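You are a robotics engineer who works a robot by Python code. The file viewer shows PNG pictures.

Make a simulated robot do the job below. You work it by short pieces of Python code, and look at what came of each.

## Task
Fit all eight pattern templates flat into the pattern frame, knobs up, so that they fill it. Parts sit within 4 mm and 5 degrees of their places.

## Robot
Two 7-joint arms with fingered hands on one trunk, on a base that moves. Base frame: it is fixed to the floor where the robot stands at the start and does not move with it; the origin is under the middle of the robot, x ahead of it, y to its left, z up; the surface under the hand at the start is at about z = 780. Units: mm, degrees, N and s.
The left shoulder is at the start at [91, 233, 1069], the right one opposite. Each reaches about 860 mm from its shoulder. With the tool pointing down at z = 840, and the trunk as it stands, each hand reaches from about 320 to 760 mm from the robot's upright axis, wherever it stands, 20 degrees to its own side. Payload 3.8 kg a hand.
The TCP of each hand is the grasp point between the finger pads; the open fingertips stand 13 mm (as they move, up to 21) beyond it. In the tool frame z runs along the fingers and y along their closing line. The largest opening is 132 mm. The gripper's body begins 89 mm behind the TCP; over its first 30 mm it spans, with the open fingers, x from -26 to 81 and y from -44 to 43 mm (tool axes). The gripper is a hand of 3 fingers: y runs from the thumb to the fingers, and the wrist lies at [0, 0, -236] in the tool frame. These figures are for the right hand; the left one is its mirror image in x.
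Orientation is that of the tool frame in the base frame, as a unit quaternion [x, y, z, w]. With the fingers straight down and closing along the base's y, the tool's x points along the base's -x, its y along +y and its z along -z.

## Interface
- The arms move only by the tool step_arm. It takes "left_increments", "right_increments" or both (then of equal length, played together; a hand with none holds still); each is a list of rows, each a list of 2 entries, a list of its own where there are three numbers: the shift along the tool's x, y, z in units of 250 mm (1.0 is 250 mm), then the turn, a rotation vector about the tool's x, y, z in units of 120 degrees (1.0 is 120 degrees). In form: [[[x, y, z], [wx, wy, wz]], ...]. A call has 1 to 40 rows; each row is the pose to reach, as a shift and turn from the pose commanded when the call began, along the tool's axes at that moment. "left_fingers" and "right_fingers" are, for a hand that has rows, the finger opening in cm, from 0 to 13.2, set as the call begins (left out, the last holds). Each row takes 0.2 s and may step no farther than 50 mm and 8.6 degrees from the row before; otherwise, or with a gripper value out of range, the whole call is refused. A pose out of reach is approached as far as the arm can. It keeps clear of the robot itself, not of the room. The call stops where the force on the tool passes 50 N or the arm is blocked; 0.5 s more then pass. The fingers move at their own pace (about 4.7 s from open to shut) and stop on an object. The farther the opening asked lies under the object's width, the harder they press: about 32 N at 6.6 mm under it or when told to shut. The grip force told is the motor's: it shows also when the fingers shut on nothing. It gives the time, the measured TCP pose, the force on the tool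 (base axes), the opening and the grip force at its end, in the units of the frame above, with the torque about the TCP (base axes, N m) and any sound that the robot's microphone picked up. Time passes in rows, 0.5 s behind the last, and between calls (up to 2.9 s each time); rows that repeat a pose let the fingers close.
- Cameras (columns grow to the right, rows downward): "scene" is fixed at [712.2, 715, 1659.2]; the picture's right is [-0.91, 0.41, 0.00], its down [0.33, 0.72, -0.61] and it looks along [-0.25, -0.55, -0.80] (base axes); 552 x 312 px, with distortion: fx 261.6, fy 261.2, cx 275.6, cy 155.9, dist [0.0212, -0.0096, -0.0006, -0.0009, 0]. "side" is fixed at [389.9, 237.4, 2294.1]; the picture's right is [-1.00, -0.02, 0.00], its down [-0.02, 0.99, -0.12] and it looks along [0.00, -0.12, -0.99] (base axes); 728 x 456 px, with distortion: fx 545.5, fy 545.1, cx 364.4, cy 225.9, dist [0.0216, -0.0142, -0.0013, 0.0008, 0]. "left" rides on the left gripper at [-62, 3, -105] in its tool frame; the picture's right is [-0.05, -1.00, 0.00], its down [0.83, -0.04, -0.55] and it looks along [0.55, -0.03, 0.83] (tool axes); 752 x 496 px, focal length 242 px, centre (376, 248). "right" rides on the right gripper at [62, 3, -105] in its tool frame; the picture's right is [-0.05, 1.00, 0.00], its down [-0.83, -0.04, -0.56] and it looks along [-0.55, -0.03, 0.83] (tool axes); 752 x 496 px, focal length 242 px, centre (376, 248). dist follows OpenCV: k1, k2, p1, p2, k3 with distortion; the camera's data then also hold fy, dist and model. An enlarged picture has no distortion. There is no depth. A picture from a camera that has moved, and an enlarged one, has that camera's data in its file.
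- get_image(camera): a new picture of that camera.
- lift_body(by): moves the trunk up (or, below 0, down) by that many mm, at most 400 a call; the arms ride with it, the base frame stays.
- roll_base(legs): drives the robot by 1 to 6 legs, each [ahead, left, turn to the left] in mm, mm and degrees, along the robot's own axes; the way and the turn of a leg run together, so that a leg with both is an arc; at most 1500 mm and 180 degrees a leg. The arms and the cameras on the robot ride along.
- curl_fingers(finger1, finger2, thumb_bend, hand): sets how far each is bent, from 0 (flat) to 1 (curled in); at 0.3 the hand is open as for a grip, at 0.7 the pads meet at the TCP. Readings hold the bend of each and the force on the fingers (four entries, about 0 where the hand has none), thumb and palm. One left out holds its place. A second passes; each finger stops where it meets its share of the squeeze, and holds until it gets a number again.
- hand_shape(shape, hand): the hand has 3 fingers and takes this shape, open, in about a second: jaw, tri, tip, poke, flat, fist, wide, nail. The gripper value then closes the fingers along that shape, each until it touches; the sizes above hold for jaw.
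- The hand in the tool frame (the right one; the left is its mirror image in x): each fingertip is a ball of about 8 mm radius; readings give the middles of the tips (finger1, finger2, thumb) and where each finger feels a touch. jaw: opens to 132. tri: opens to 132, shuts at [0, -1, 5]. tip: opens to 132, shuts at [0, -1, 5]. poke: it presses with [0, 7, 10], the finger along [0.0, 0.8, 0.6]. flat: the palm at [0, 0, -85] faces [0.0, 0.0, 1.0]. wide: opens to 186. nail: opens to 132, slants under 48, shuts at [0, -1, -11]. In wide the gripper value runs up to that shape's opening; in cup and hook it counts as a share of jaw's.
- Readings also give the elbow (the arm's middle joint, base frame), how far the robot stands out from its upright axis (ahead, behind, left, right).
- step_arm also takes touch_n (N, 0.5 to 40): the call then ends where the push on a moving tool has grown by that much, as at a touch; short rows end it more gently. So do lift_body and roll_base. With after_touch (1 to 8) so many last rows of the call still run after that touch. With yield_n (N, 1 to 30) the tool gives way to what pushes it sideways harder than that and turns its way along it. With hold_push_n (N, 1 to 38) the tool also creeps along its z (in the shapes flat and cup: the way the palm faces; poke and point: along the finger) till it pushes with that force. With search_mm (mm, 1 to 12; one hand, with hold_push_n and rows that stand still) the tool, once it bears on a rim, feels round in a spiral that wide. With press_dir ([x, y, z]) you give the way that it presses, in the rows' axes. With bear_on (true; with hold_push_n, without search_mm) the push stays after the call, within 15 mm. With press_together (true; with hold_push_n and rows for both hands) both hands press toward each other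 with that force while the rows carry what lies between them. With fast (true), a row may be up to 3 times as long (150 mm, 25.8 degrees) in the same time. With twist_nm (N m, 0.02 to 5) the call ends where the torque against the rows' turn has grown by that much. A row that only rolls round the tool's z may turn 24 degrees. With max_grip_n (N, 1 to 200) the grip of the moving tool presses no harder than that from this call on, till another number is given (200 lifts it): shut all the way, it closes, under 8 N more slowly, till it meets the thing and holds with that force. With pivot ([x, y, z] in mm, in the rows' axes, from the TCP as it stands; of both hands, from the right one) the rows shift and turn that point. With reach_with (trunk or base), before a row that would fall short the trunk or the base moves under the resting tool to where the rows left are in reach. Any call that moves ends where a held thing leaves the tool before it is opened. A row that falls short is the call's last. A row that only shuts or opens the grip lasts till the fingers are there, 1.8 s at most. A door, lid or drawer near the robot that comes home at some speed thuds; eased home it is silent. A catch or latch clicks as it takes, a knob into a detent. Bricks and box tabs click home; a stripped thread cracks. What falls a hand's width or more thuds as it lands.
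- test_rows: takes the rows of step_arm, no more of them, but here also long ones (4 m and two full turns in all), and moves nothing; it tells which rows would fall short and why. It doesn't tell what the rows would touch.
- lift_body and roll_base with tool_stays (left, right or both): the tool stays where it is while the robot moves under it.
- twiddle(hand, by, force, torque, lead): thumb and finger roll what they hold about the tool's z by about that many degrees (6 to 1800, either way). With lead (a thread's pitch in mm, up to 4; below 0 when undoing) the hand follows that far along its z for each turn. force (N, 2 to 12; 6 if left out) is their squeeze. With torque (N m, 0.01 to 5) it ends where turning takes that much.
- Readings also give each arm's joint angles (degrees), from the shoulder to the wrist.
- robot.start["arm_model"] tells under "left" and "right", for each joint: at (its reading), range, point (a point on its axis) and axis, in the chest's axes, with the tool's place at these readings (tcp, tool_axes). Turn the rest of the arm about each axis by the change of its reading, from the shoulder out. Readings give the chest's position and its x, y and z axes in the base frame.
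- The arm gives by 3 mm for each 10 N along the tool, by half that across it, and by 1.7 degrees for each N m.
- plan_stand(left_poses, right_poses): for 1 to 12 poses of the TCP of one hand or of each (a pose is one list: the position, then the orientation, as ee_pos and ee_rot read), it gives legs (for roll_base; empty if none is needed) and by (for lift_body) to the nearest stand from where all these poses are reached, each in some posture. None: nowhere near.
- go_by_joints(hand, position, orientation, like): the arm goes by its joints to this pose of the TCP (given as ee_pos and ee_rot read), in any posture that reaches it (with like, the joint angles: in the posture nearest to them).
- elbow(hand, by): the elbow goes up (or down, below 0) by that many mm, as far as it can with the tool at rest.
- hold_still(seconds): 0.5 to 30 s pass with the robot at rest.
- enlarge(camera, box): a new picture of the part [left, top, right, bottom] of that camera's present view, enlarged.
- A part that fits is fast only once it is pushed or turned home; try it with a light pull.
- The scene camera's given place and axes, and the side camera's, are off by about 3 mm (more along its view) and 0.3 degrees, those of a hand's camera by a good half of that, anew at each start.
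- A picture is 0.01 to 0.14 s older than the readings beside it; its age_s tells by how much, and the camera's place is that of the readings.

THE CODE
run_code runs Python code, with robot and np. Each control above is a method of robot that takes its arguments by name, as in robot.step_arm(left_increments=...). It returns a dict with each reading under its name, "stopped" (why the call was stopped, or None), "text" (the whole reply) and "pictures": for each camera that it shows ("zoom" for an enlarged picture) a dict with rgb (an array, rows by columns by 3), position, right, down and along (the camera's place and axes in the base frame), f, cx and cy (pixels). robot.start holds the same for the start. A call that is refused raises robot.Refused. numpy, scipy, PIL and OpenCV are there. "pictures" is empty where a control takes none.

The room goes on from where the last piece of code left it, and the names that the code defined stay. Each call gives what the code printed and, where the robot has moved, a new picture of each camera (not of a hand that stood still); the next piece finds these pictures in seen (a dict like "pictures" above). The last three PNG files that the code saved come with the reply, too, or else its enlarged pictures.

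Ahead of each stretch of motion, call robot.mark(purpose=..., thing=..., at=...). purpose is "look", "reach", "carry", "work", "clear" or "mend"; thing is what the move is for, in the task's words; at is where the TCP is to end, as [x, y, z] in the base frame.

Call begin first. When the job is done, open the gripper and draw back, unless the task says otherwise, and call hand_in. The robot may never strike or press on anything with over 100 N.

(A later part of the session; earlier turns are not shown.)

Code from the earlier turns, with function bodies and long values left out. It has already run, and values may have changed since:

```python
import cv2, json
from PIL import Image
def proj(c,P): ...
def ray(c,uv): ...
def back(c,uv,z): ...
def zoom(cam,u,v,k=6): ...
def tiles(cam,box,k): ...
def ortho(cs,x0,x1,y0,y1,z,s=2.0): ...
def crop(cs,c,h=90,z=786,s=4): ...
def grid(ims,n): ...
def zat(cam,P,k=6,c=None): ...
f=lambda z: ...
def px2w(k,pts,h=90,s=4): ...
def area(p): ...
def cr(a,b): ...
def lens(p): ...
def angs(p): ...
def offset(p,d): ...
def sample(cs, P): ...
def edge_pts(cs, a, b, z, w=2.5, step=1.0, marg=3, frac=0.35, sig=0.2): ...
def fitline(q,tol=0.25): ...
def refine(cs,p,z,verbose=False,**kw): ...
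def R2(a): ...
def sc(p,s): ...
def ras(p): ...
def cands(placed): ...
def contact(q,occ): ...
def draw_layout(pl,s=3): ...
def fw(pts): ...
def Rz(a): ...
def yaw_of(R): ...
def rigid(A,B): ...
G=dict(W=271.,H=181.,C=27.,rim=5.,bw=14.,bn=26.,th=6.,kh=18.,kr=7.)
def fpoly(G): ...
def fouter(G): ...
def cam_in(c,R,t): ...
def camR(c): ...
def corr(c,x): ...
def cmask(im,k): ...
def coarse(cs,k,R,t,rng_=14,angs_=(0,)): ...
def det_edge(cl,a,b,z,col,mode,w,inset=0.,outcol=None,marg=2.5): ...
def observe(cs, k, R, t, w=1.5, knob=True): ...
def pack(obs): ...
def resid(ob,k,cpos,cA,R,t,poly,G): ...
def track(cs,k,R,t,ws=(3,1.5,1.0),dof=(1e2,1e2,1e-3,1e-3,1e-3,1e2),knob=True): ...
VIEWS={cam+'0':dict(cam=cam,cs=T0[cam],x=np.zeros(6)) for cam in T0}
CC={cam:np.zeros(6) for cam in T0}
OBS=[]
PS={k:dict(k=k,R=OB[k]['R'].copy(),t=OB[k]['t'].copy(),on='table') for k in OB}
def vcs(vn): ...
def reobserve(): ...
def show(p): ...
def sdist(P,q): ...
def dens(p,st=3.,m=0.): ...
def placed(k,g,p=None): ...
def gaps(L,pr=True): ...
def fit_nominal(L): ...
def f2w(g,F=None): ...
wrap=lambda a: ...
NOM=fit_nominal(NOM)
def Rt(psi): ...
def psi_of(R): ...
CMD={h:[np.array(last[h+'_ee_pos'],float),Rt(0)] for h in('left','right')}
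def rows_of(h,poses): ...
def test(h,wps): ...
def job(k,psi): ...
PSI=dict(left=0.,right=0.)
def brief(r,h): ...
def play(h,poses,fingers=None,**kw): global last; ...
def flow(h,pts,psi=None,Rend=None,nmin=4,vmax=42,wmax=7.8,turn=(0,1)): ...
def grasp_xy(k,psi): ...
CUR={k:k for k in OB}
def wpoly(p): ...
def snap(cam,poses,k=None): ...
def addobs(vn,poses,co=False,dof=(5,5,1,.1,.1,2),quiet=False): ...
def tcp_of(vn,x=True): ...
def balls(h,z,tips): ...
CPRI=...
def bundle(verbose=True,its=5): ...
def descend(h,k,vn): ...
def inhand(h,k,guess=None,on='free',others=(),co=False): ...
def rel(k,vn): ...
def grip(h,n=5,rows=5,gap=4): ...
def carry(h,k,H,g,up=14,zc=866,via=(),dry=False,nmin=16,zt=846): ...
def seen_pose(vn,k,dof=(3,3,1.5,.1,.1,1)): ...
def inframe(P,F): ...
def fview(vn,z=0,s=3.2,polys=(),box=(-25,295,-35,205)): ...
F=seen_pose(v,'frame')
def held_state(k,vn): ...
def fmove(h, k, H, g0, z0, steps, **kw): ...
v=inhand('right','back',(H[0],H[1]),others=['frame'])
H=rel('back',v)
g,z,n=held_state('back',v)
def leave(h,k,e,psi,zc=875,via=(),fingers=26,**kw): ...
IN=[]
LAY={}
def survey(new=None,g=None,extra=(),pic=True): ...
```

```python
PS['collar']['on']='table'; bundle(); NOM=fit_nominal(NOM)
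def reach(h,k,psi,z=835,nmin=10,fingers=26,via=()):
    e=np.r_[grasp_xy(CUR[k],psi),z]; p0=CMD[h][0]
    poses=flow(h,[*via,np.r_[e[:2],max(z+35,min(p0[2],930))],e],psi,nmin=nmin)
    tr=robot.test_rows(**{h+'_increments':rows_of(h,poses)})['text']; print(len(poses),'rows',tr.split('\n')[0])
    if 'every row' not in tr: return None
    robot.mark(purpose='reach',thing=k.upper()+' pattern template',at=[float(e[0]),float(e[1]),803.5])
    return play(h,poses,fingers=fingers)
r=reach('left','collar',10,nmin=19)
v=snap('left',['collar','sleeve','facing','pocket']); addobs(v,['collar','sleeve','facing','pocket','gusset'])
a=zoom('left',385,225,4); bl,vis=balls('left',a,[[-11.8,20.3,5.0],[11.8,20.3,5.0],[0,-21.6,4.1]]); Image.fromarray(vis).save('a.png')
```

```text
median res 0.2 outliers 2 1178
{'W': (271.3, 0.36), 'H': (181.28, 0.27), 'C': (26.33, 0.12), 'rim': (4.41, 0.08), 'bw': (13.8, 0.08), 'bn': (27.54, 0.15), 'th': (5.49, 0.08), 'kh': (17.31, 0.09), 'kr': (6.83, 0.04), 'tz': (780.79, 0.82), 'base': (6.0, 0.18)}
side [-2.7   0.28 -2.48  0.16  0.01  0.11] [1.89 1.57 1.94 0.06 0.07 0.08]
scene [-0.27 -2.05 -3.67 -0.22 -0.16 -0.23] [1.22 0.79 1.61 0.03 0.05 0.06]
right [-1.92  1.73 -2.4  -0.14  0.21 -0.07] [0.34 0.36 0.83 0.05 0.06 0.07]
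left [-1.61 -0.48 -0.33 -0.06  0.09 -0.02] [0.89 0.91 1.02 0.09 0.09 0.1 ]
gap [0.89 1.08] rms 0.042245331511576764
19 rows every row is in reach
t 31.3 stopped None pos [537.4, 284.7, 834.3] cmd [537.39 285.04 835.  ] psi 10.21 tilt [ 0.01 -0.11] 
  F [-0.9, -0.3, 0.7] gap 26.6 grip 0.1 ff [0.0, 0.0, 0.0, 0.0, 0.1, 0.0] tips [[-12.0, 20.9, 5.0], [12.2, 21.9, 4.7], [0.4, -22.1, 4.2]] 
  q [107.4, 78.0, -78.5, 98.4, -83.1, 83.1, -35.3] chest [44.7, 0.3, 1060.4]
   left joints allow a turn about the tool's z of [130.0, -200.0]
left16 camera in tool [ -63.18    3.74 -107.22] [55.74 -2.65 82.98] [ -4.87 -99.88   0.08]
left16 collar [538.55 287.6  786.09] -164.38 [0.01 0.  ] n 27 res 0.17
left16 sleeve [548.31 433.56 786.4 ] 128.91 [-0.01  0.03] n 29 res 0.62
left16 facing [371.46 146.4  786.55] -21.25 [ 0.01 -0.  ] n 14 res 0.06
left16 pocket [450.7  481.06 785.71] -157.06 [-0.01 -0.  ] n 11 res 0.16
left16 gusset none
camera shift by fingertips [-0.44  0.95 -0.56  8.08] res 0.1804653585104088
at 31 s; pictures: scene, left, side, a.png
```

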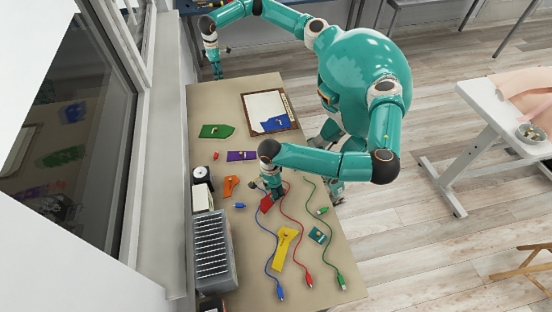

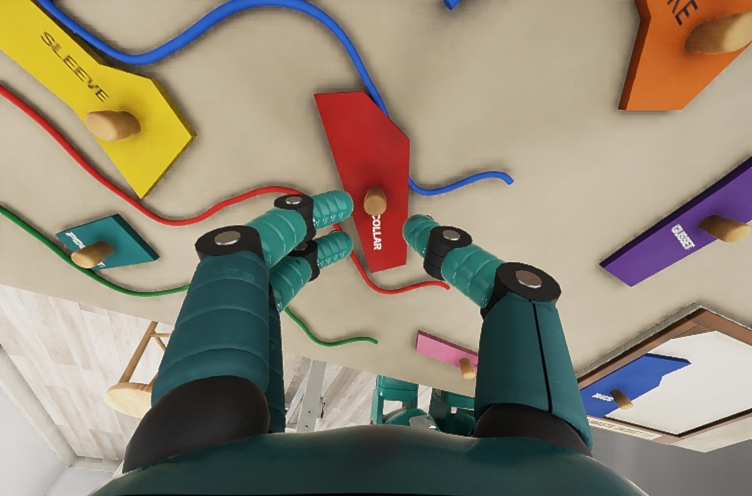

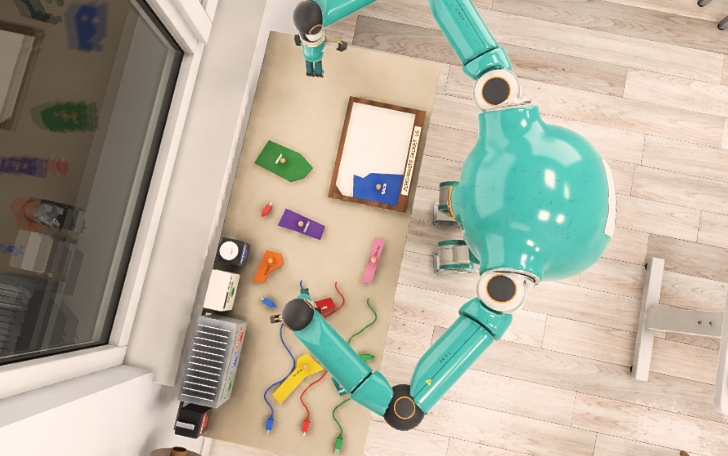

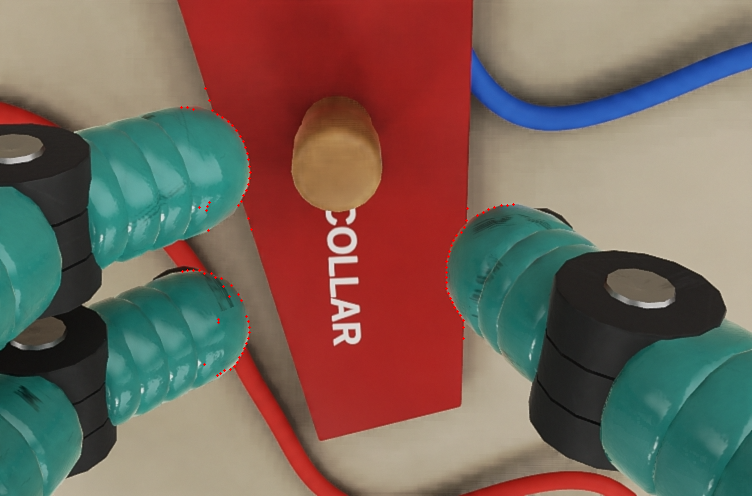

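```python
CPRI['left'][0][:3]=bl; CPRI['left'][1][:3]=[.4,.4,1.5]
OBS[:]=[o for o in OBS if not(o['v']==v and o['k']=='sleeve')]
bundle(False); addobs(v,['sleeve'],dof=(1,1,.5,.1,.1,.3)); print(CC['left'],VIEWS[v]['x'])
KY=2.2; KZ=16.2
def descend(h,k,vn,kz=None):
    p,R=tcp_of(vn); P=seen_pose(vn,k,(5,5,1,.1,.1,2)); d=P['t']-R@[0,KY,kz or KZ]-p; p0=CMD[h][0]; print('step',d)
    return play(h,flow(h,[p0+d*[1,1,.4],p0+d],Rend=CMD[h][1],nmin=6),touch_n=6)
r=descend('left','collar',v)
if r['stopped'] is None:
    r=grip('left',n=6,rows=4,gap=3.8)
    v=inhand('left','collar',on='table'); H=rel('collar',v)
Image.fromarray(zoom('left',375,235,4)['rgb']).save('a.png')
```

```text
left16 sleeve [547.48 433.88 786.55] 129.44 [-0.    0.01] n 30 res 0.11
[-0.77  0.8  -0.11 -0.05  0.08 -0.05] [-0.29  0.55  0.45  0.   -0.01 -0.04]
step [  0.1   -1.16 -33.88]
t 33.2 stopped None pos [538.6, 283.4, 801.7] cmd [537.49 283.88 801.12] psi 10.1 tilt [ 0.01 -0.11] 
  F [0.5, 0.6, 0.6] gap 26.6 grip 0.0 ff [0.1, 0.1, 0.1, 0.0, 0.1, 0.0] tips [[-12.0, 20.9, 5.0], [12.2, 21.9, 4.7], [0.4, -22.1, 4.2]] 
  q [104.1, 76.6, -79.4, 98.2, -85.7, 79.5, -34.8] chest [44.7, 0.3, 1060.4]
   left joints allow a turn about the tool's z of [130.0, -200.0]
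t 34.9 stopped None pos [538.7, 283.5, 801.9] cmd [537.49 283.88 801.12] psi 10.1 tilt [ 0.01 -0.11] 
  F [-0.1, 0.6, 0.7] gap 6.5 grip 5.7 ff [2.4, 2.6, 0.0, 0.1, 3.8, 0.0] tips [[-12.6, 8.7, 3.7], [11.6, 9.1, 5.1], [0.1, -12.1, 2.6]] 
  q [104.1, 76.6, -79.4, 98.2, -85.6, 79.5, -34.8] chest [44.7, 0.3, 1060.4]
   left_mean force [0.0, 0.0, 0.04]
   left_touch [[-5.3, 5.0, 5.4], [5.8, 6.3, 5.1], [0.0, -4.7, 4.0]]
   right_mean force [0.03, -0.05, -0.12]
   left joints allow a turn about the tool's z of [130.0, -200.0]
left17 camera in tool [ -61.14    3.83 -105.92] [55.63 -2.63 83.06] [ -4.94 -99.87   0.15]
collar_15 [537.17 285.64 787.14] -164.19 normal [-0.    0.05] edges [0, 1, 2, 3, 4] res 0.2
in tool [-0.06  1.46 15.84] normal [0.16 0.07] yaw -174.17
at 35 s; pictures: scene, left, side, a.png
```

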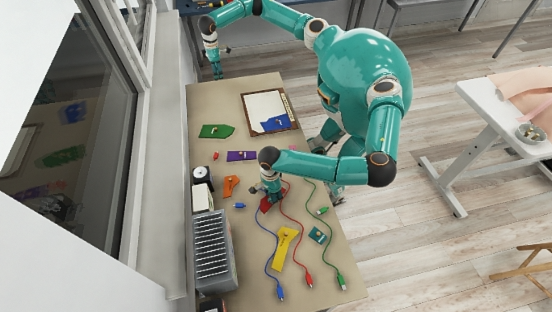

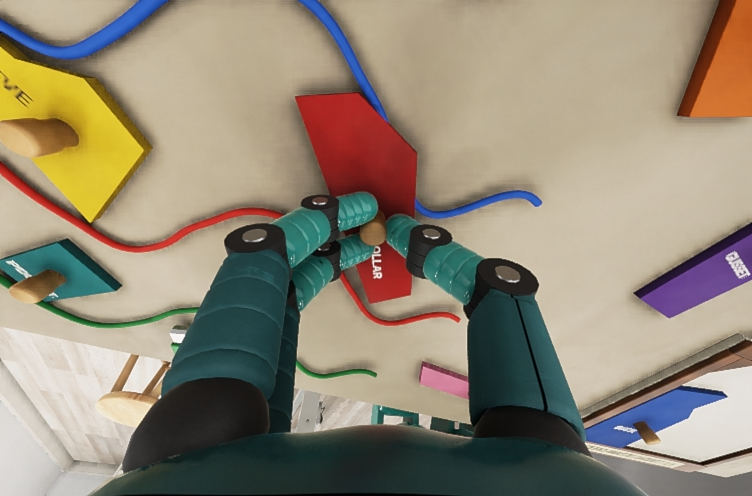

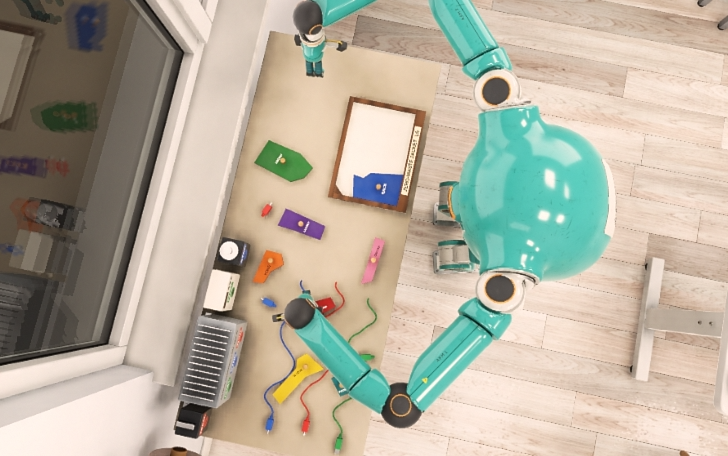

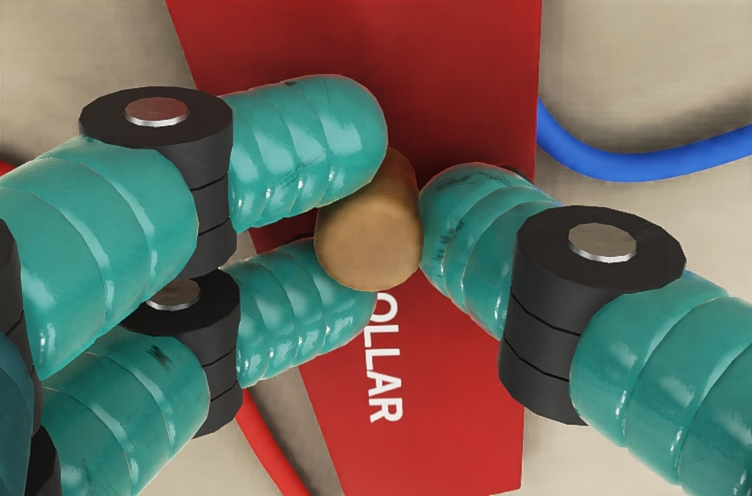

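```python
from scipy.optimize import minimize
def clear_(k,g):
    q=placed(k,g); o=[q[:,0].min(),G['W']-q[:,0].max(),q[:,1].min(),G['H']-q[:,1].max(),((q[:,0]+G['H']-q[:,1]-G['C'])/2**.5).min()]; nm=list('LRBTC')
    for j in IN:
        if j!=k: Q=placed(j,LAY[j]); o.append(min(sdist(q,Q).min(),sdist(Q,q).min(),sdist(dens(q,4),Q).min())); nm.append(j)
    return np.array(o),nm
def pcl(k,g): o,nm=clear_(k,np.array(g,float)); print(k,np.array(g),{n:round(float(x),2) for n,x in zip(nm,o) if x<8})
def entry(k,cap=2.6):
    best=max((min(clear_(k,NOM[k]+[du,dv,0])[0].min(),cap)-0.01*np.hypot(du,dv),du,dv) for du in np.arange(-4,5.01,.2) for dv in np.arange(-4,4.01,.2))
    g=NOM[k]+[best[1],best[2],0]; pcl(k,g); return g
ge=entry('collar')
r=carry('left','collar',H,ge,up=13,zc=862,nmin=20)
v=inhand('left','collar',H,others=['frame'],co=True); H=rel('collar',v); g,z,n=held_state('collar',v)
Image.fromarray(fview(v)).save('a.png')
```

```text
collar [ 60.47 157.76  -0.1 ] {'L': 1.16, 'T': 1.1, 'C': 1.18, 'back': 1.09}
20 rows, psi 73.2 every row is in reach
t 39.4 stopped None pos [452.0, -96.9, 822.3] cmd [450.81 -96.77 821.53] psi 73.33 tilt [ 0.14 -0.18] 
  F [-0.4, 0.9, -1.2] gap 6.6 grip 6.3 ff [2.4, 2.6, 0.1, 0.0, 3.5, 0.0] tips [[-11.6, 8.9, 4.8], [11.6, 9.1, 5.1], [0.1, -12.1, 2.6]] 
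  q [121.0, 25.2, -81.8, 87.7, -86.0, 83.4, 71.5] chest [44.2, 0.1, 1061.6]
   left_touch [[-6.3, 4.1, 5.3], [6.4, 6.0, 5.3], [-0.2, -4.4, 4.3]]
   left joints allow a turn about the tool's z of [240.0, -100.0]
left18 camera in tool [ -62.03    4.33 -105.66] [55.41 -2.92 83.19] [ -5.09 -99.87  -0.13]
collar_16 [449.69 -95.83 807.3 ] -100.9 normal [-2.93 -0.37] edges [0, 1, 2, 3, 4] res 0.11
left18 frame [306.21  -7.19 791.32] -100.89 [-0.02  0.01] n 12 res 0.1
in tool [-0.38  1.53 15.67] normal [1.35 2.5 ] yaw -174.19
collar level pose [ 60.11 157.1   -0.  ] height 14.77 lean [ 0.92 -2.78]
at 39 s; pictures: scene, left, side, a.png
```

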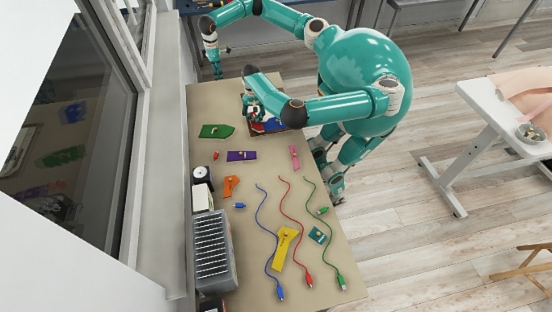

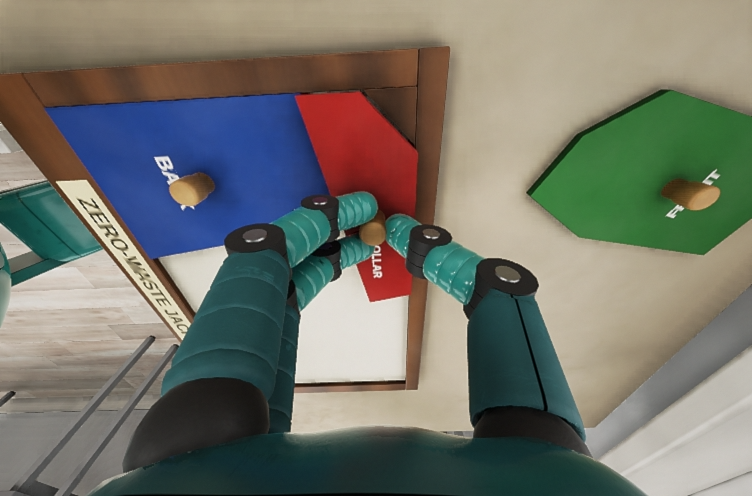

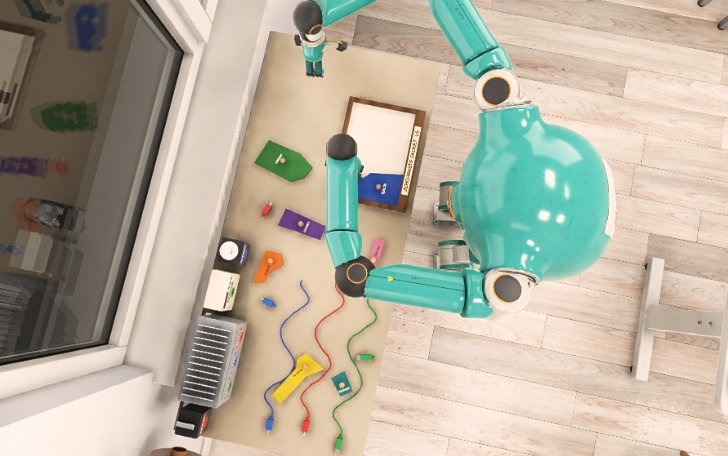

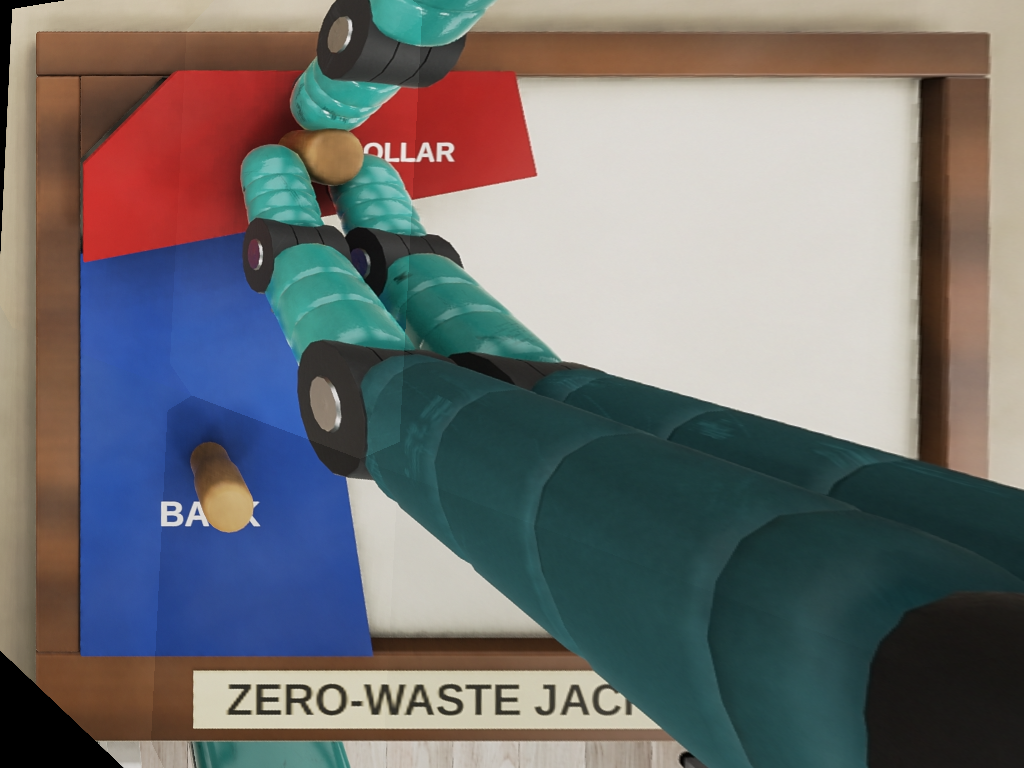

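```python
def seat(h,k,H,g,z,n,ge,gs,dz=-0.5):
    gi=ge+np.r_[np.radians(n)*17,0]; gm=ge+np.r_[np.radians(n)*5,0]
    return fmove(h,k,H,g,z,[(gi,min(z,9),3),(gi,3.5,3),(gm,dz,2),(gs,dz,4)])
def check(h,k,H,co=False):
    v=inhand(h,k,H,others=['frame'],co=co); H=rel(k,v); g,z,n=held_state(k,v); pcl(k,g-np.r_[np.radians(n)*11.5,0]); Image.fromarray(fview(v,1.1)).save('a.png'); return v,H,g,z,n
gs=np.array([59.0,159.1,-0.12]); pcl('collar',gs)
r=seat('left','collar',H,g,z,n,ge+[.3,0,0],gs)
v,H,g,z,n=check('left','collar',H)
```

```text
collar [ 59.   159.1   -0.12] {'L': -0.32, 'T': -0.25, 'C': -0.81, 'back': 2.68}
t 42.0 stopped None pos [454.9, -97.0, 807.7] cmd [452.98 -96.06 806.26] psi 73.33 tilt [ 0.14 -0.18] 
  F [-1.0, 0.3, -0.2] gap 6.5 grip 6.2 ff [2.8, 3.2, 0.0, 0.1, 3.3, 0.1] tips [[-11.6, 8.9, 4.8], [11.6, 9.1, 5.1], [0.2, -10.8, 2.8]] 
  q [119.7, 24.7, -82.7, 87.1, -87.1, 82.3, 71.2] chest [44.1, 0.1, 1061.6]
   left_touch [[-6.7, 6.1, 4.9], [6.6, 6.4, 5.9], [0.0, -3.3, 3.8]]
   left joints allow a turn about the tool's z of [240.0, -100.0]
left19 camera in tool [ -61.8     5.09 -105.46] [55.42 -2.82 83.18] [ -5.18 -99.86   0.07]
collar_17 [450.93 -95.91 792.57] -100.91 normal [-1.    0.01] edges [0, 1, 2, 3, 4] res 0.08
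left19 frame [306.47  -7.13 791.53] -100.88 [ 0.01 -0.04] n 12 res 0.11
in tool [-0.18  2.19 15.6 ] normal [0.43 0.87] yaw -174.25
collar level pose [ 59.96 158.45  -0.03] height 0.02 lean [ 0.14 -1.  ]
collar [ 59.93 158.65  -0.03] {'L': 0.66, 'T': 0.25, 'C': 0.17, 'back': 2.06}
at 42 s; pictures: scene, left, side, a.png
```

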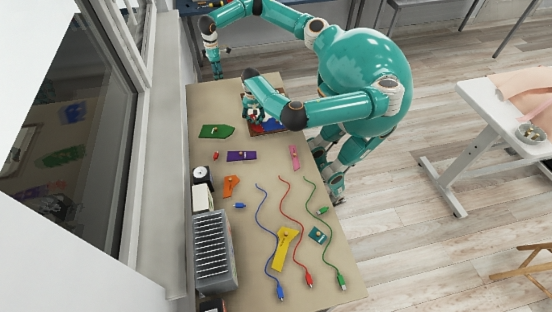

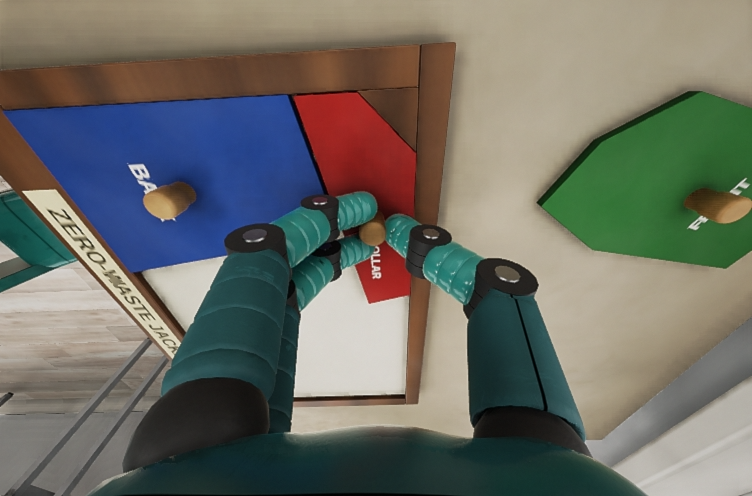

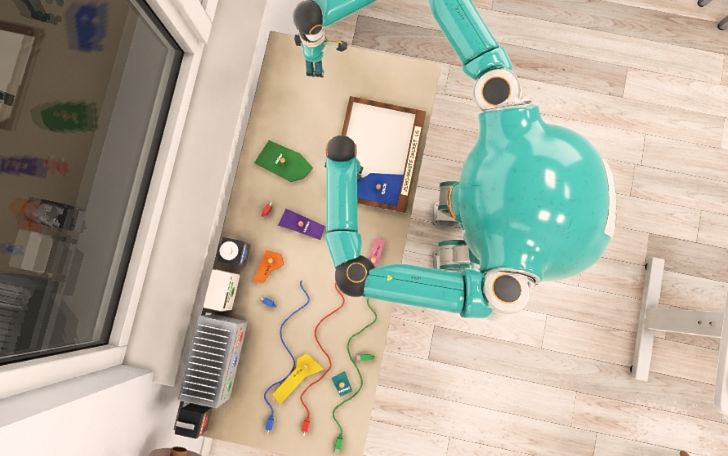

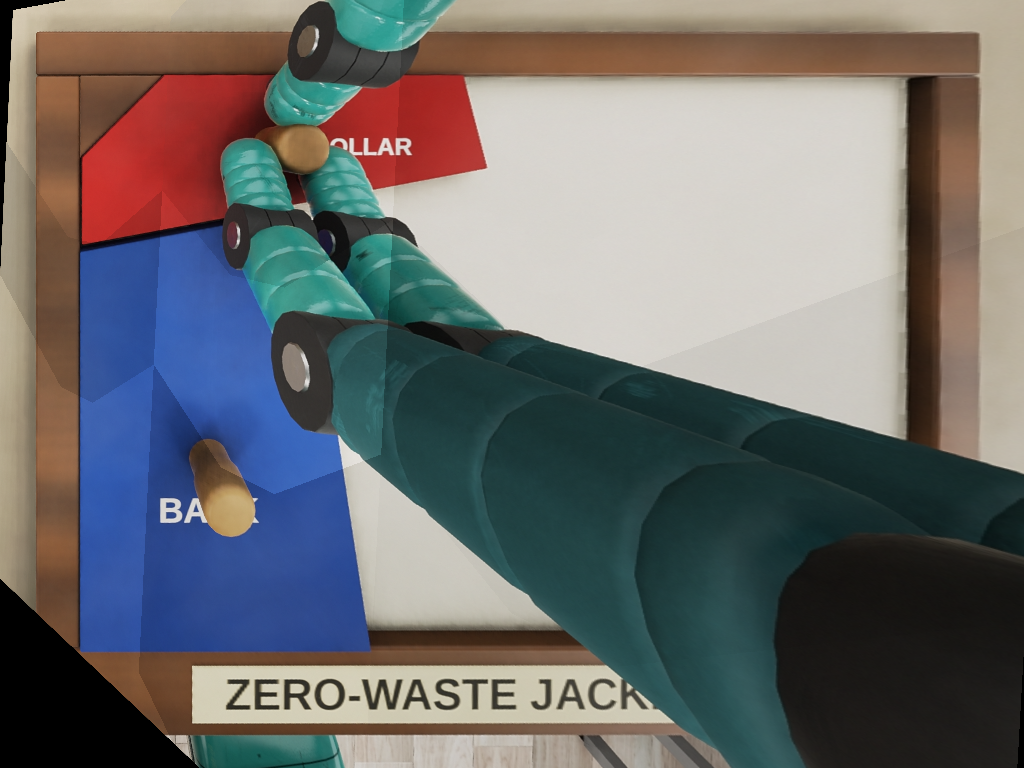

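```python
def letgo(h,k):
    robot.mark(purpose='clear',thing=k.upper()+' pattern template',at=[float(x) for x in CMD[h][0].round(1)])
    return play(h,[tuple(CMD[h])],fingers=25)
def onward(h,k,psi,z=835,zc=868,via=(),dry=False,nmin=14):
    e=np.r_[grasp_xy(CUR[k],psi),z]; p0=CMD[h][0]
    poses=flow(h,[p0+[0,0,28],np.r_[p0[:2],zc],*via,np.r_[e[:2],zc],e],psi,turn=(0.08,0.97),nmin=nmin)
    tr=robot.test_rows(**{h+'_increments':rows_of(h,poses)})['text']; print(len(poses),'rows',tr.split('\n')[0])
    if dry or 'every row' not in tr: return None
    robot.mark(purpose='reach',thing=k.upper()+' pattern template',at=[float(e[0]),float(e[1]),802.])
    return play(h,poses)
letgo('left','collar'); r=onward('left','sleeve',-10)
survey('collar',g)
v=snap('left',['sleeve','pocket']); addobs(v,['sleeve','pocket'])
```

```text
t 43.2 stopped None pos [455.3, -97.0, 807.7] cmd [452.98 -96.06 806.26] psi 73.33 tilt [ 0.21 -0.28] 
  F [0.0, -0.4, -1.0] gap 26.5 grip 0.1 ff [0.0, 0.1, 0.0, 0.0, 0.0, 0.0] tips [[-12.0, 20.4, 5.3], [12.0, 20.3, 5.5], [-0.7, -21.1, 3.4]] 
  q [119.7, 24.7, -82.7, 87.0, -87.2, 82.3, 71.2] chest [44.2, 0.1, 1061.5]
   left_mean force [-0.51, 0.19, 0.19]
   right_mean force [0.14, -0.1, -0.13]
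   left joints allow a turn about the tool's z of [240.0, -100.0]
19 rows every row is in reach
t 47.4 stopped None pos [546.0, 430.8, 833.9] cmd [547.13 431.67 835.  ] psi -9.63 tilt [-0.24 -0.09] 
  F [0.1, -0.5, 0.1] gap 26.7 grip 0.1 ff [0.1, 0.0, 0.0, 0.1, 0.0, 0.1] tips [[-12.0, 20.4, 5.3], [12.0, 20.3, 5.5], [-0.7, -21.1, 3.4]] 
  q [99.2, 87.7, -74.5, 85.2, -81.3, 82.9, -78.8] chest [44.2, 0.1, 1061.6]
   left joints allow a turn about the tool's z of [90.0, -250.0]
frame [306.09  -7.08 791.56] -100.92 was [305.9   -7.15 791.56]
back [40.29 61.04  0.19] off nominal [-0.76 -0.8   0.08] edges [0, 1, 2, 3, 4, 5] res 0.09
collar [ 60.11 158.28  -0.09] off nominal [-0.16  0.32  0.02] edges [0, 1, 2, 3, 4] res 0.15
back-L 0.32, back-B 0.25, back-collar 1.73, collar-L 0.81, collar-T 0.59, collar-C 0.56
left20 camera in tool [ -60.83    4.67 -106.74] [55.39 -2.8  83.22] [ -5.33 -99.86   0.19]
left20 sleeve [546.77 434.93 787.04] 129.46 [-0.02 -0.01] n 37 res 0.08
left20 pocket [448.22 480.78 786.96] -156.83 [-0.   -0.01] n 18 res 0.06
at 47 s; pictures: scene, left, side, a.png
```

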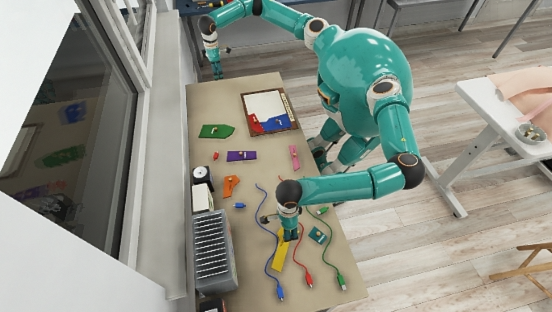

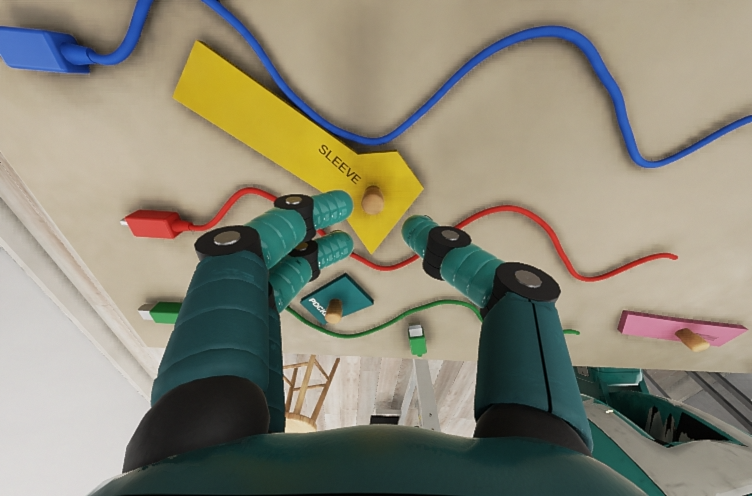

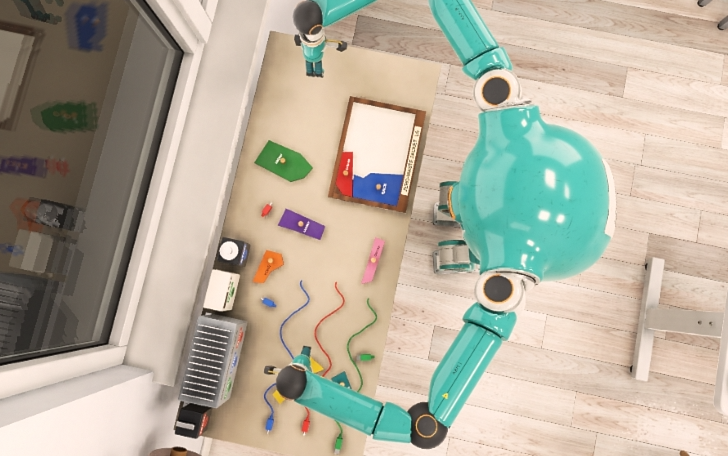

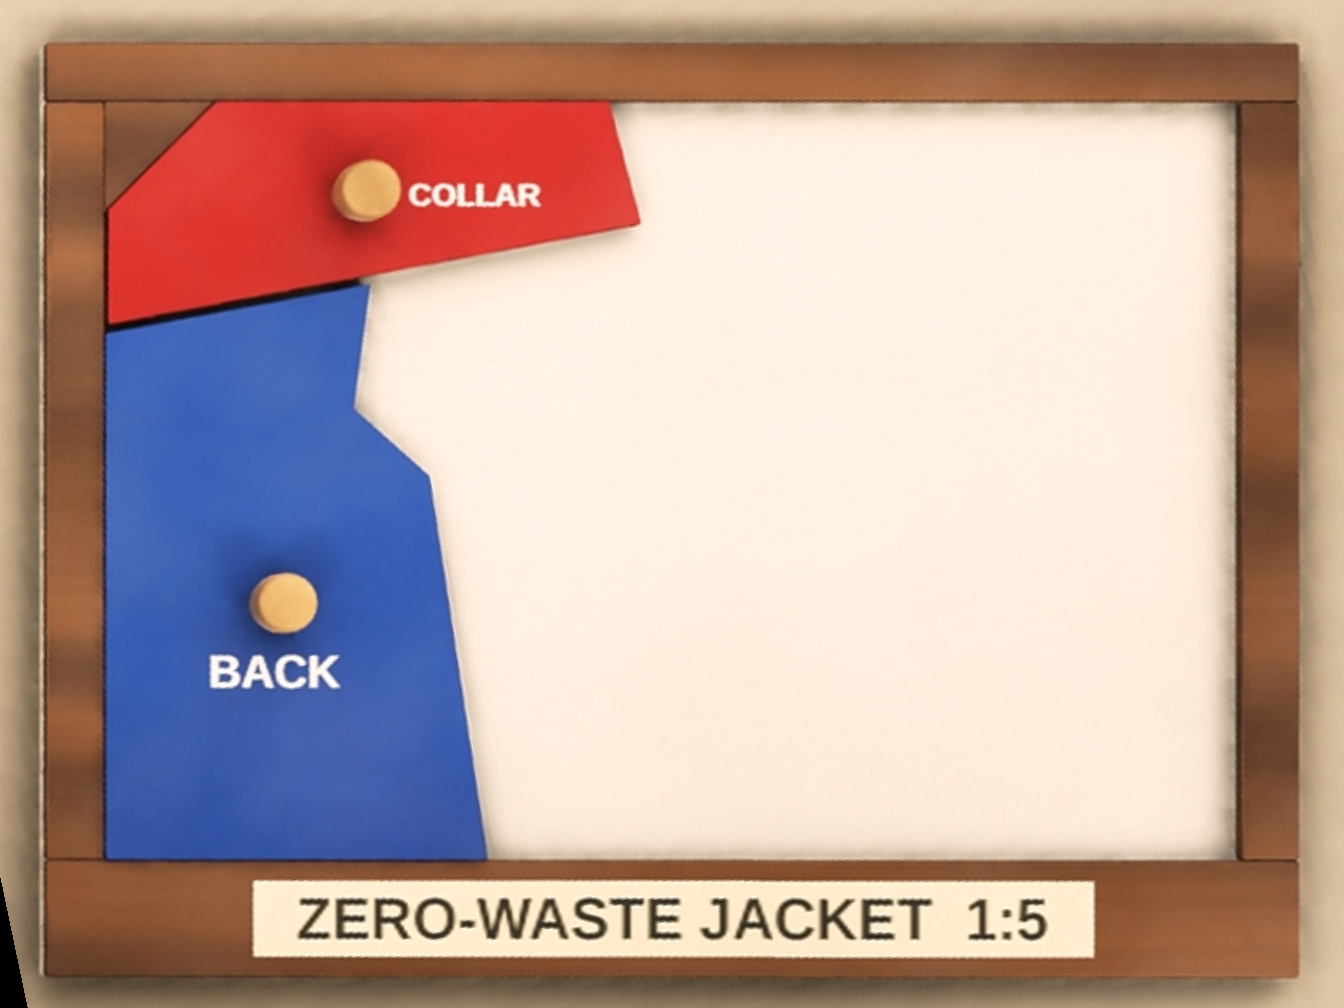

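```python
bundle(False)
r=descend('left','sleeve',v,15.8)
if r['stopped'] is None:
    r=grip('left',n=7,rows=4,gap=3.6)
    v=inhand('left','sleeve',on='table'); H=rel('sleeve',v); H0=H
    R,t=f2w(NOM['sleeve']); robot.mark(purpose='carry',thing='SLEEVE pattern template',at=[float(x) for x in (t+[0,0,16]).round(1)])
    r=play('left',flow('left',[CMD['left'][0]+[0,0,28]],nmin=6))
    v=inhand('left','sleeve',H); H=rel('sleeve',v)
b=zat('scene',[565,460,810],7)
Image.fromarray(grid([zoom('left',375,235,4)['rgb'],cv2.resize(b['rgb'],(877,496))[:,62:814]],2)).save('a.png')
```

```text
step [  1.51   0.2  -32.86]
t 49.2 stopped None pos [548.4, 431.9, 801.7] cmd [548.64 431.87 802.14] psi -10.1 tilt [-0.23  0.02] 
  F [0.5, 0.4, 0.5] gap 26.7 grip 0.0 ff [0.0, 0.1, 0.0, 0.0, 0.0, 0.0] tips [[-12.0, 20.4, 5.3], [12.0, 20.3, 5.5], [-0.7, -21.1, 3.4]] 
  q [98.3, 86.3, -78.2, 84.2, -81.5, 78.4, -79.7] chest [44.2, 0.1, 1060.4]
   left joints allow a turn about the tool's z of [90.0, -250.0]
t 51.5 stopped None pos [548.4, 432.1, 801.9] cmd [548.64 431.87 802.14] psi -10.1 tilt [-0.22  0.13] 
  F [-0.1, 0.5, 0.3] gap 6.0 grip 5.5 ff [1.7, 2.4, 0.0, 0.1, 3.0, 0.0] tips [[-11.5, 9.3, 3.7], [12.0, 10.3, 5.3], [0.2, -10.9, 4.1]] 
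  q [98.3, 86.3, -78.2, 84.2, -81.5, 78.4, -79.7] chest [44.1, 0.1, 1060.4]
   left_mean force [0.15, 0.25, 0.01]
   left_touch [[-6.0, 6.5, 4.6], [6.2, 6.3, 4.6], [1.5, -3.6, 3.7]]
   right_mean force [-0.1, -0.08, -0.02]
   left joints allow a turn about the tool's z of [90.0, -250.0]
left21 camera in tool [ -62.31    3.73 -105.35] [55.28 -2.99 83.27] [ -5.13 -99.87  -0.2 ]
sleeve_18 [549.2  434.99 785.54] 129.29 normal [-0.04 -0.02] edges [0, 1, 2, 3, 4, 5, 6] res 0.07
in tool [ 0.12  2.62 16.63] normal [0.2  0.01] yaw 139.41
t 52.9 stopped None pos [548.7, 433.3, 830.6] cmd [548.64 431.87 830.14] psi -10.1 tilt [-0.23  0.02] 
  F [-0.3, -0.4, 0.2] gap 5.6 grip 5.2 ff [2.0, 2.5, 0.1, 0.1, 3.0, 0.0] tips [[-11.5, 9.3, 3.7], [12.0, 10.3, 5.3], [0.2, -10.9, 4.1]] 
  q [100.6, 87.3, -76.7, 84.2, -80.8, 82.1, -80.0] chest [44.2, 0.1, 1060.4]
   left_touch [[-6.1, 6.8, 4.2], [5.8, 6.3, 5.0], [1.1, -4.3, 4.2]]
   left joints allow a turn about the tool's z of [90.0, -250.0]
left22 camera in tool [ -62.12    2.98 -106.25] [55.39 -2.88 83.21] [ -5.11 -99.87  -0.04]
sleeve_19 [548.76 435.04 814.9 ] 129.69 normal [0.99 2.49] edges [0, 1, 2, 3, 4, 5, 6] res 0.06
in tool [ 0.32  1.96 16.94] normal [-0.32  2.63] yaw 139.81
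at 53 s; pictures: scene, left, side, a.png
```

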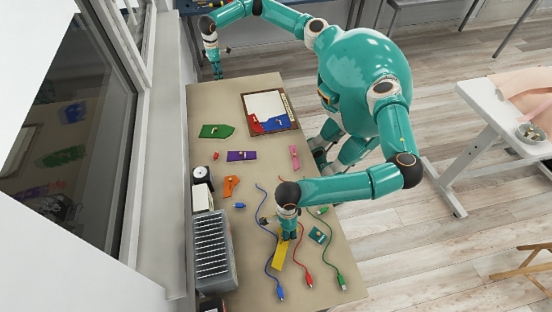

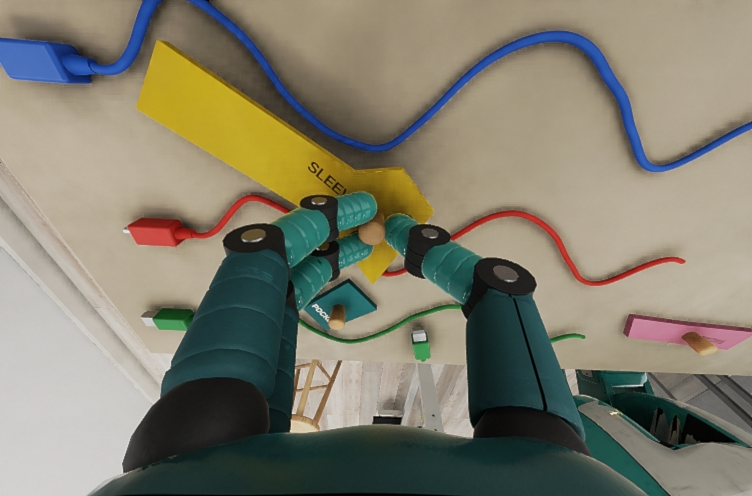

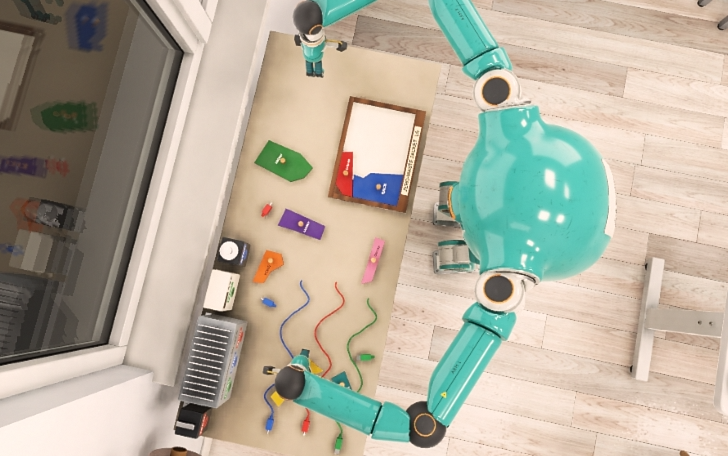

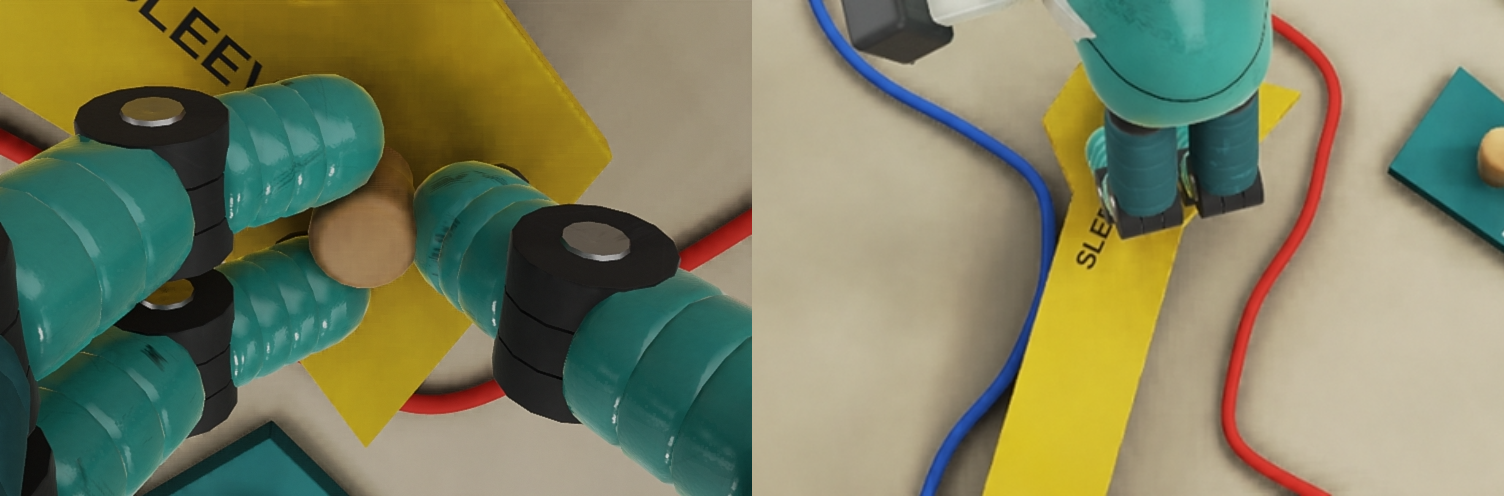

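```python
ge=entry('sleeve')
r=carry('left','sleeve',H,ge,up=19,zc=875,zt=855,nmin=20)
v,H,g,z,n=check('left','sleeve',H,co=True)
```

```text
sleeve [ 95.92 117.56  -0.28] {'B': 1.6, 'back': 5.86, 'collar': 1.55}
26 rows, psi 119.2 every row is in reach
t 58.4 stopped None pos [405.9, -122.0, 829.7] cmd [ 404.87 -122.16  828.56] psi 119.33 tilt [ 0.1  -0.06] 
  F [0.8, 0.0, -1.0] gap 6.8 grip 5.2 ff [2.4, 3.1, 0.0, 0.0, 3.7, 0.0] tips [[-11.5, 9.3, 3.7], [12.0, 10.3, 5.3], [1.0, -11.4, 3.2]] 
  q [124.8, 21.8, -83.5, 91.8, -83.7, 81.5, 125.5] chest [43.8, -0.2, 1062.5]
   left_touch [[-6.5, 7.7, 3.9], [6.2, 6.6, 5.6], [0.9, -3.8, 3.6]]
   left joints allow a turn about the tool's z of [290.0, -50.0]
left23 camera in tool [ -61.84    2.9  -106.81] [55.56 -2.86 83.1 ] [ -5.21 -99.86   0.04]
sleeve_20 [ 405.25 -123.39  815.01] -100.84 normal [-5.82 -1.32] edges [0, 1, 2, 3, 4, 5, 6] res 0.07
left23 frame [306.85  -6.68 792.79] -100.78 [ 0.04 -0.01] n 14 res 0.07
in tool [ 0.47  1.54 16.62] normal [-1.5   5.74] yaw 139.79
sleeve level pose [ 96.71 117.37  -0.06] height 21.25 lean [ 2.38 -5.51]
sleeve [ 96.23 118.48  -0.06] {'B': 2.53, 'back': 6.76, 'collar': 0.58}
at 58 s; pictures: scene, left, side, a.png
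```

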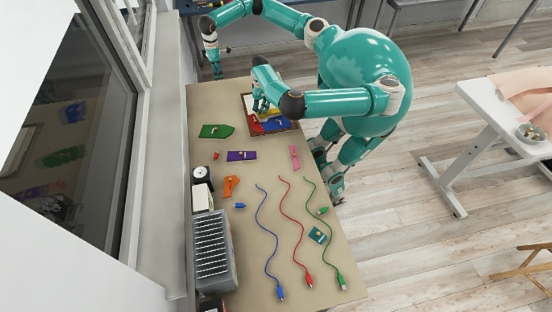

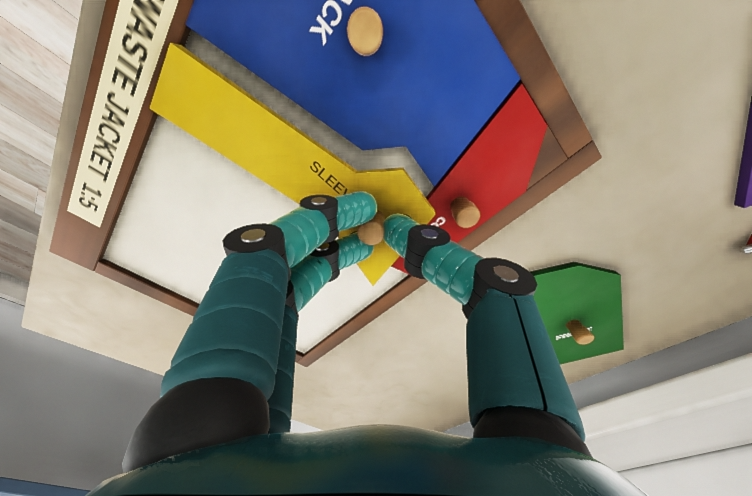

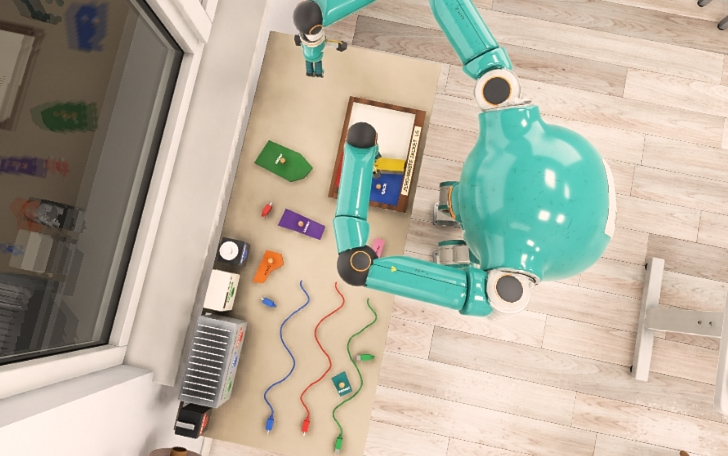

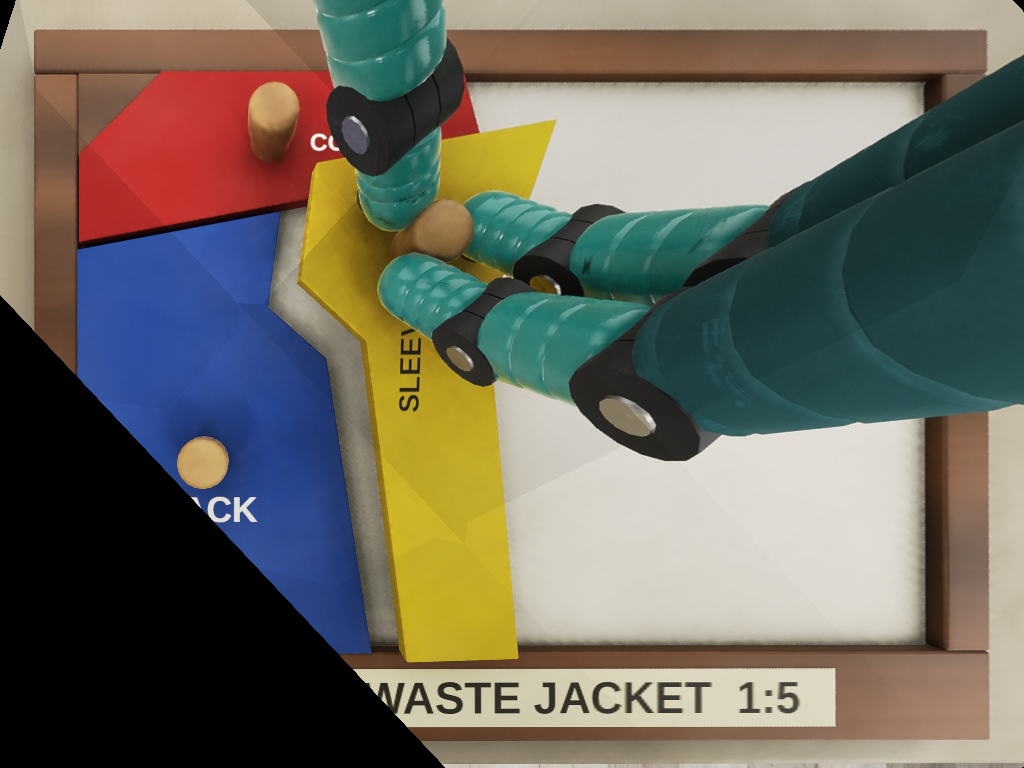

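```python
def snug(k,d,g0,m=0.1,fixyaw=False):
    s=minimize(lambda x:-(x[:2]@d)+(50 if fixyaw else 0.5)*(x[2]-NOM[k][2])**2,g0,constraints=dict(type='ineq',fun=lambda x:clear_(k,x)[0]-m),method='SLSQP'); pcl(k,s.x); return s.x
gs=snug('sleeve',np.array([-1,-.6]),ge)
gi=np.array([96.3,117.25,NOM['sleeve'][2]])
r=fmove('left','sleeve',H,g,z,[(gi,-0.7,8),(gs+[-.8,-.3,0],-0.7,6)])
H=(H0[0],H[1])
v,H,g,z,n=check('left','sleeve',H)
```

```text
sleeve [ 89.19 116.05  -0.06] {'B': 0.1, 'back': 0.1, 'collar': 1.65}
t 61.5 stopped None pos [406.5, -113.2, 807.5] cmd [ 404.84 -113.69  806.6 ] psi 119.23 tilt [ 0.28 -0.43] 
  F [1.3, -3.2, 2.7] gap 4.5 grip 6.2 ff [2.8, 6.8, 0.0, 0.1, 5.0, 0.1] tips [[-11.9, 8.1, 4.9], [12.6, 8.7, 5.8], [0.6, -10.1, 3.4]] 
  q [122.7, 22.5, -85.0, 93.4, -85.9, 79.6, 125.9] chest [43.8, -0.6, 1062.5]
   left_touch [[-6.4, 5.7, 5.2], [6.8, 6.8, 5.1], [1.0, -2.6, 3.9]]
   left joints allow a turn about the tool's z of [290.0, -90.0]
left24 camera in tool [ -60.38    3.66 -106.25] [55.38 -2.96 83.22] [ -5.19 -99.87  -0.1 ]
sleeve_21 [ 404.78 -116.88  792.3 ] -99.32 normal [0.24 0.1 ] edges [0, 1, 2, 3, 4, 5, 6] res 0.21
left24 frame [307.59  -6.51 791.6 ] -100.9 [-0.01 -0.03] n 14 res 0.07
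in tool [ 0.65  2.96 16.45] normal [ 0.53 -0.29] yaw 141.43
sleeve level pose [ 89.97 116.36   1.57] height -0.29 lean [-0.18  0.22]
sleeve [ 90.01 116.31   1.57] {'B': 0.48, 'back': 0.38, 'collar': 0.34}
at 62 s; pictures: scene, left, side, a.png
```

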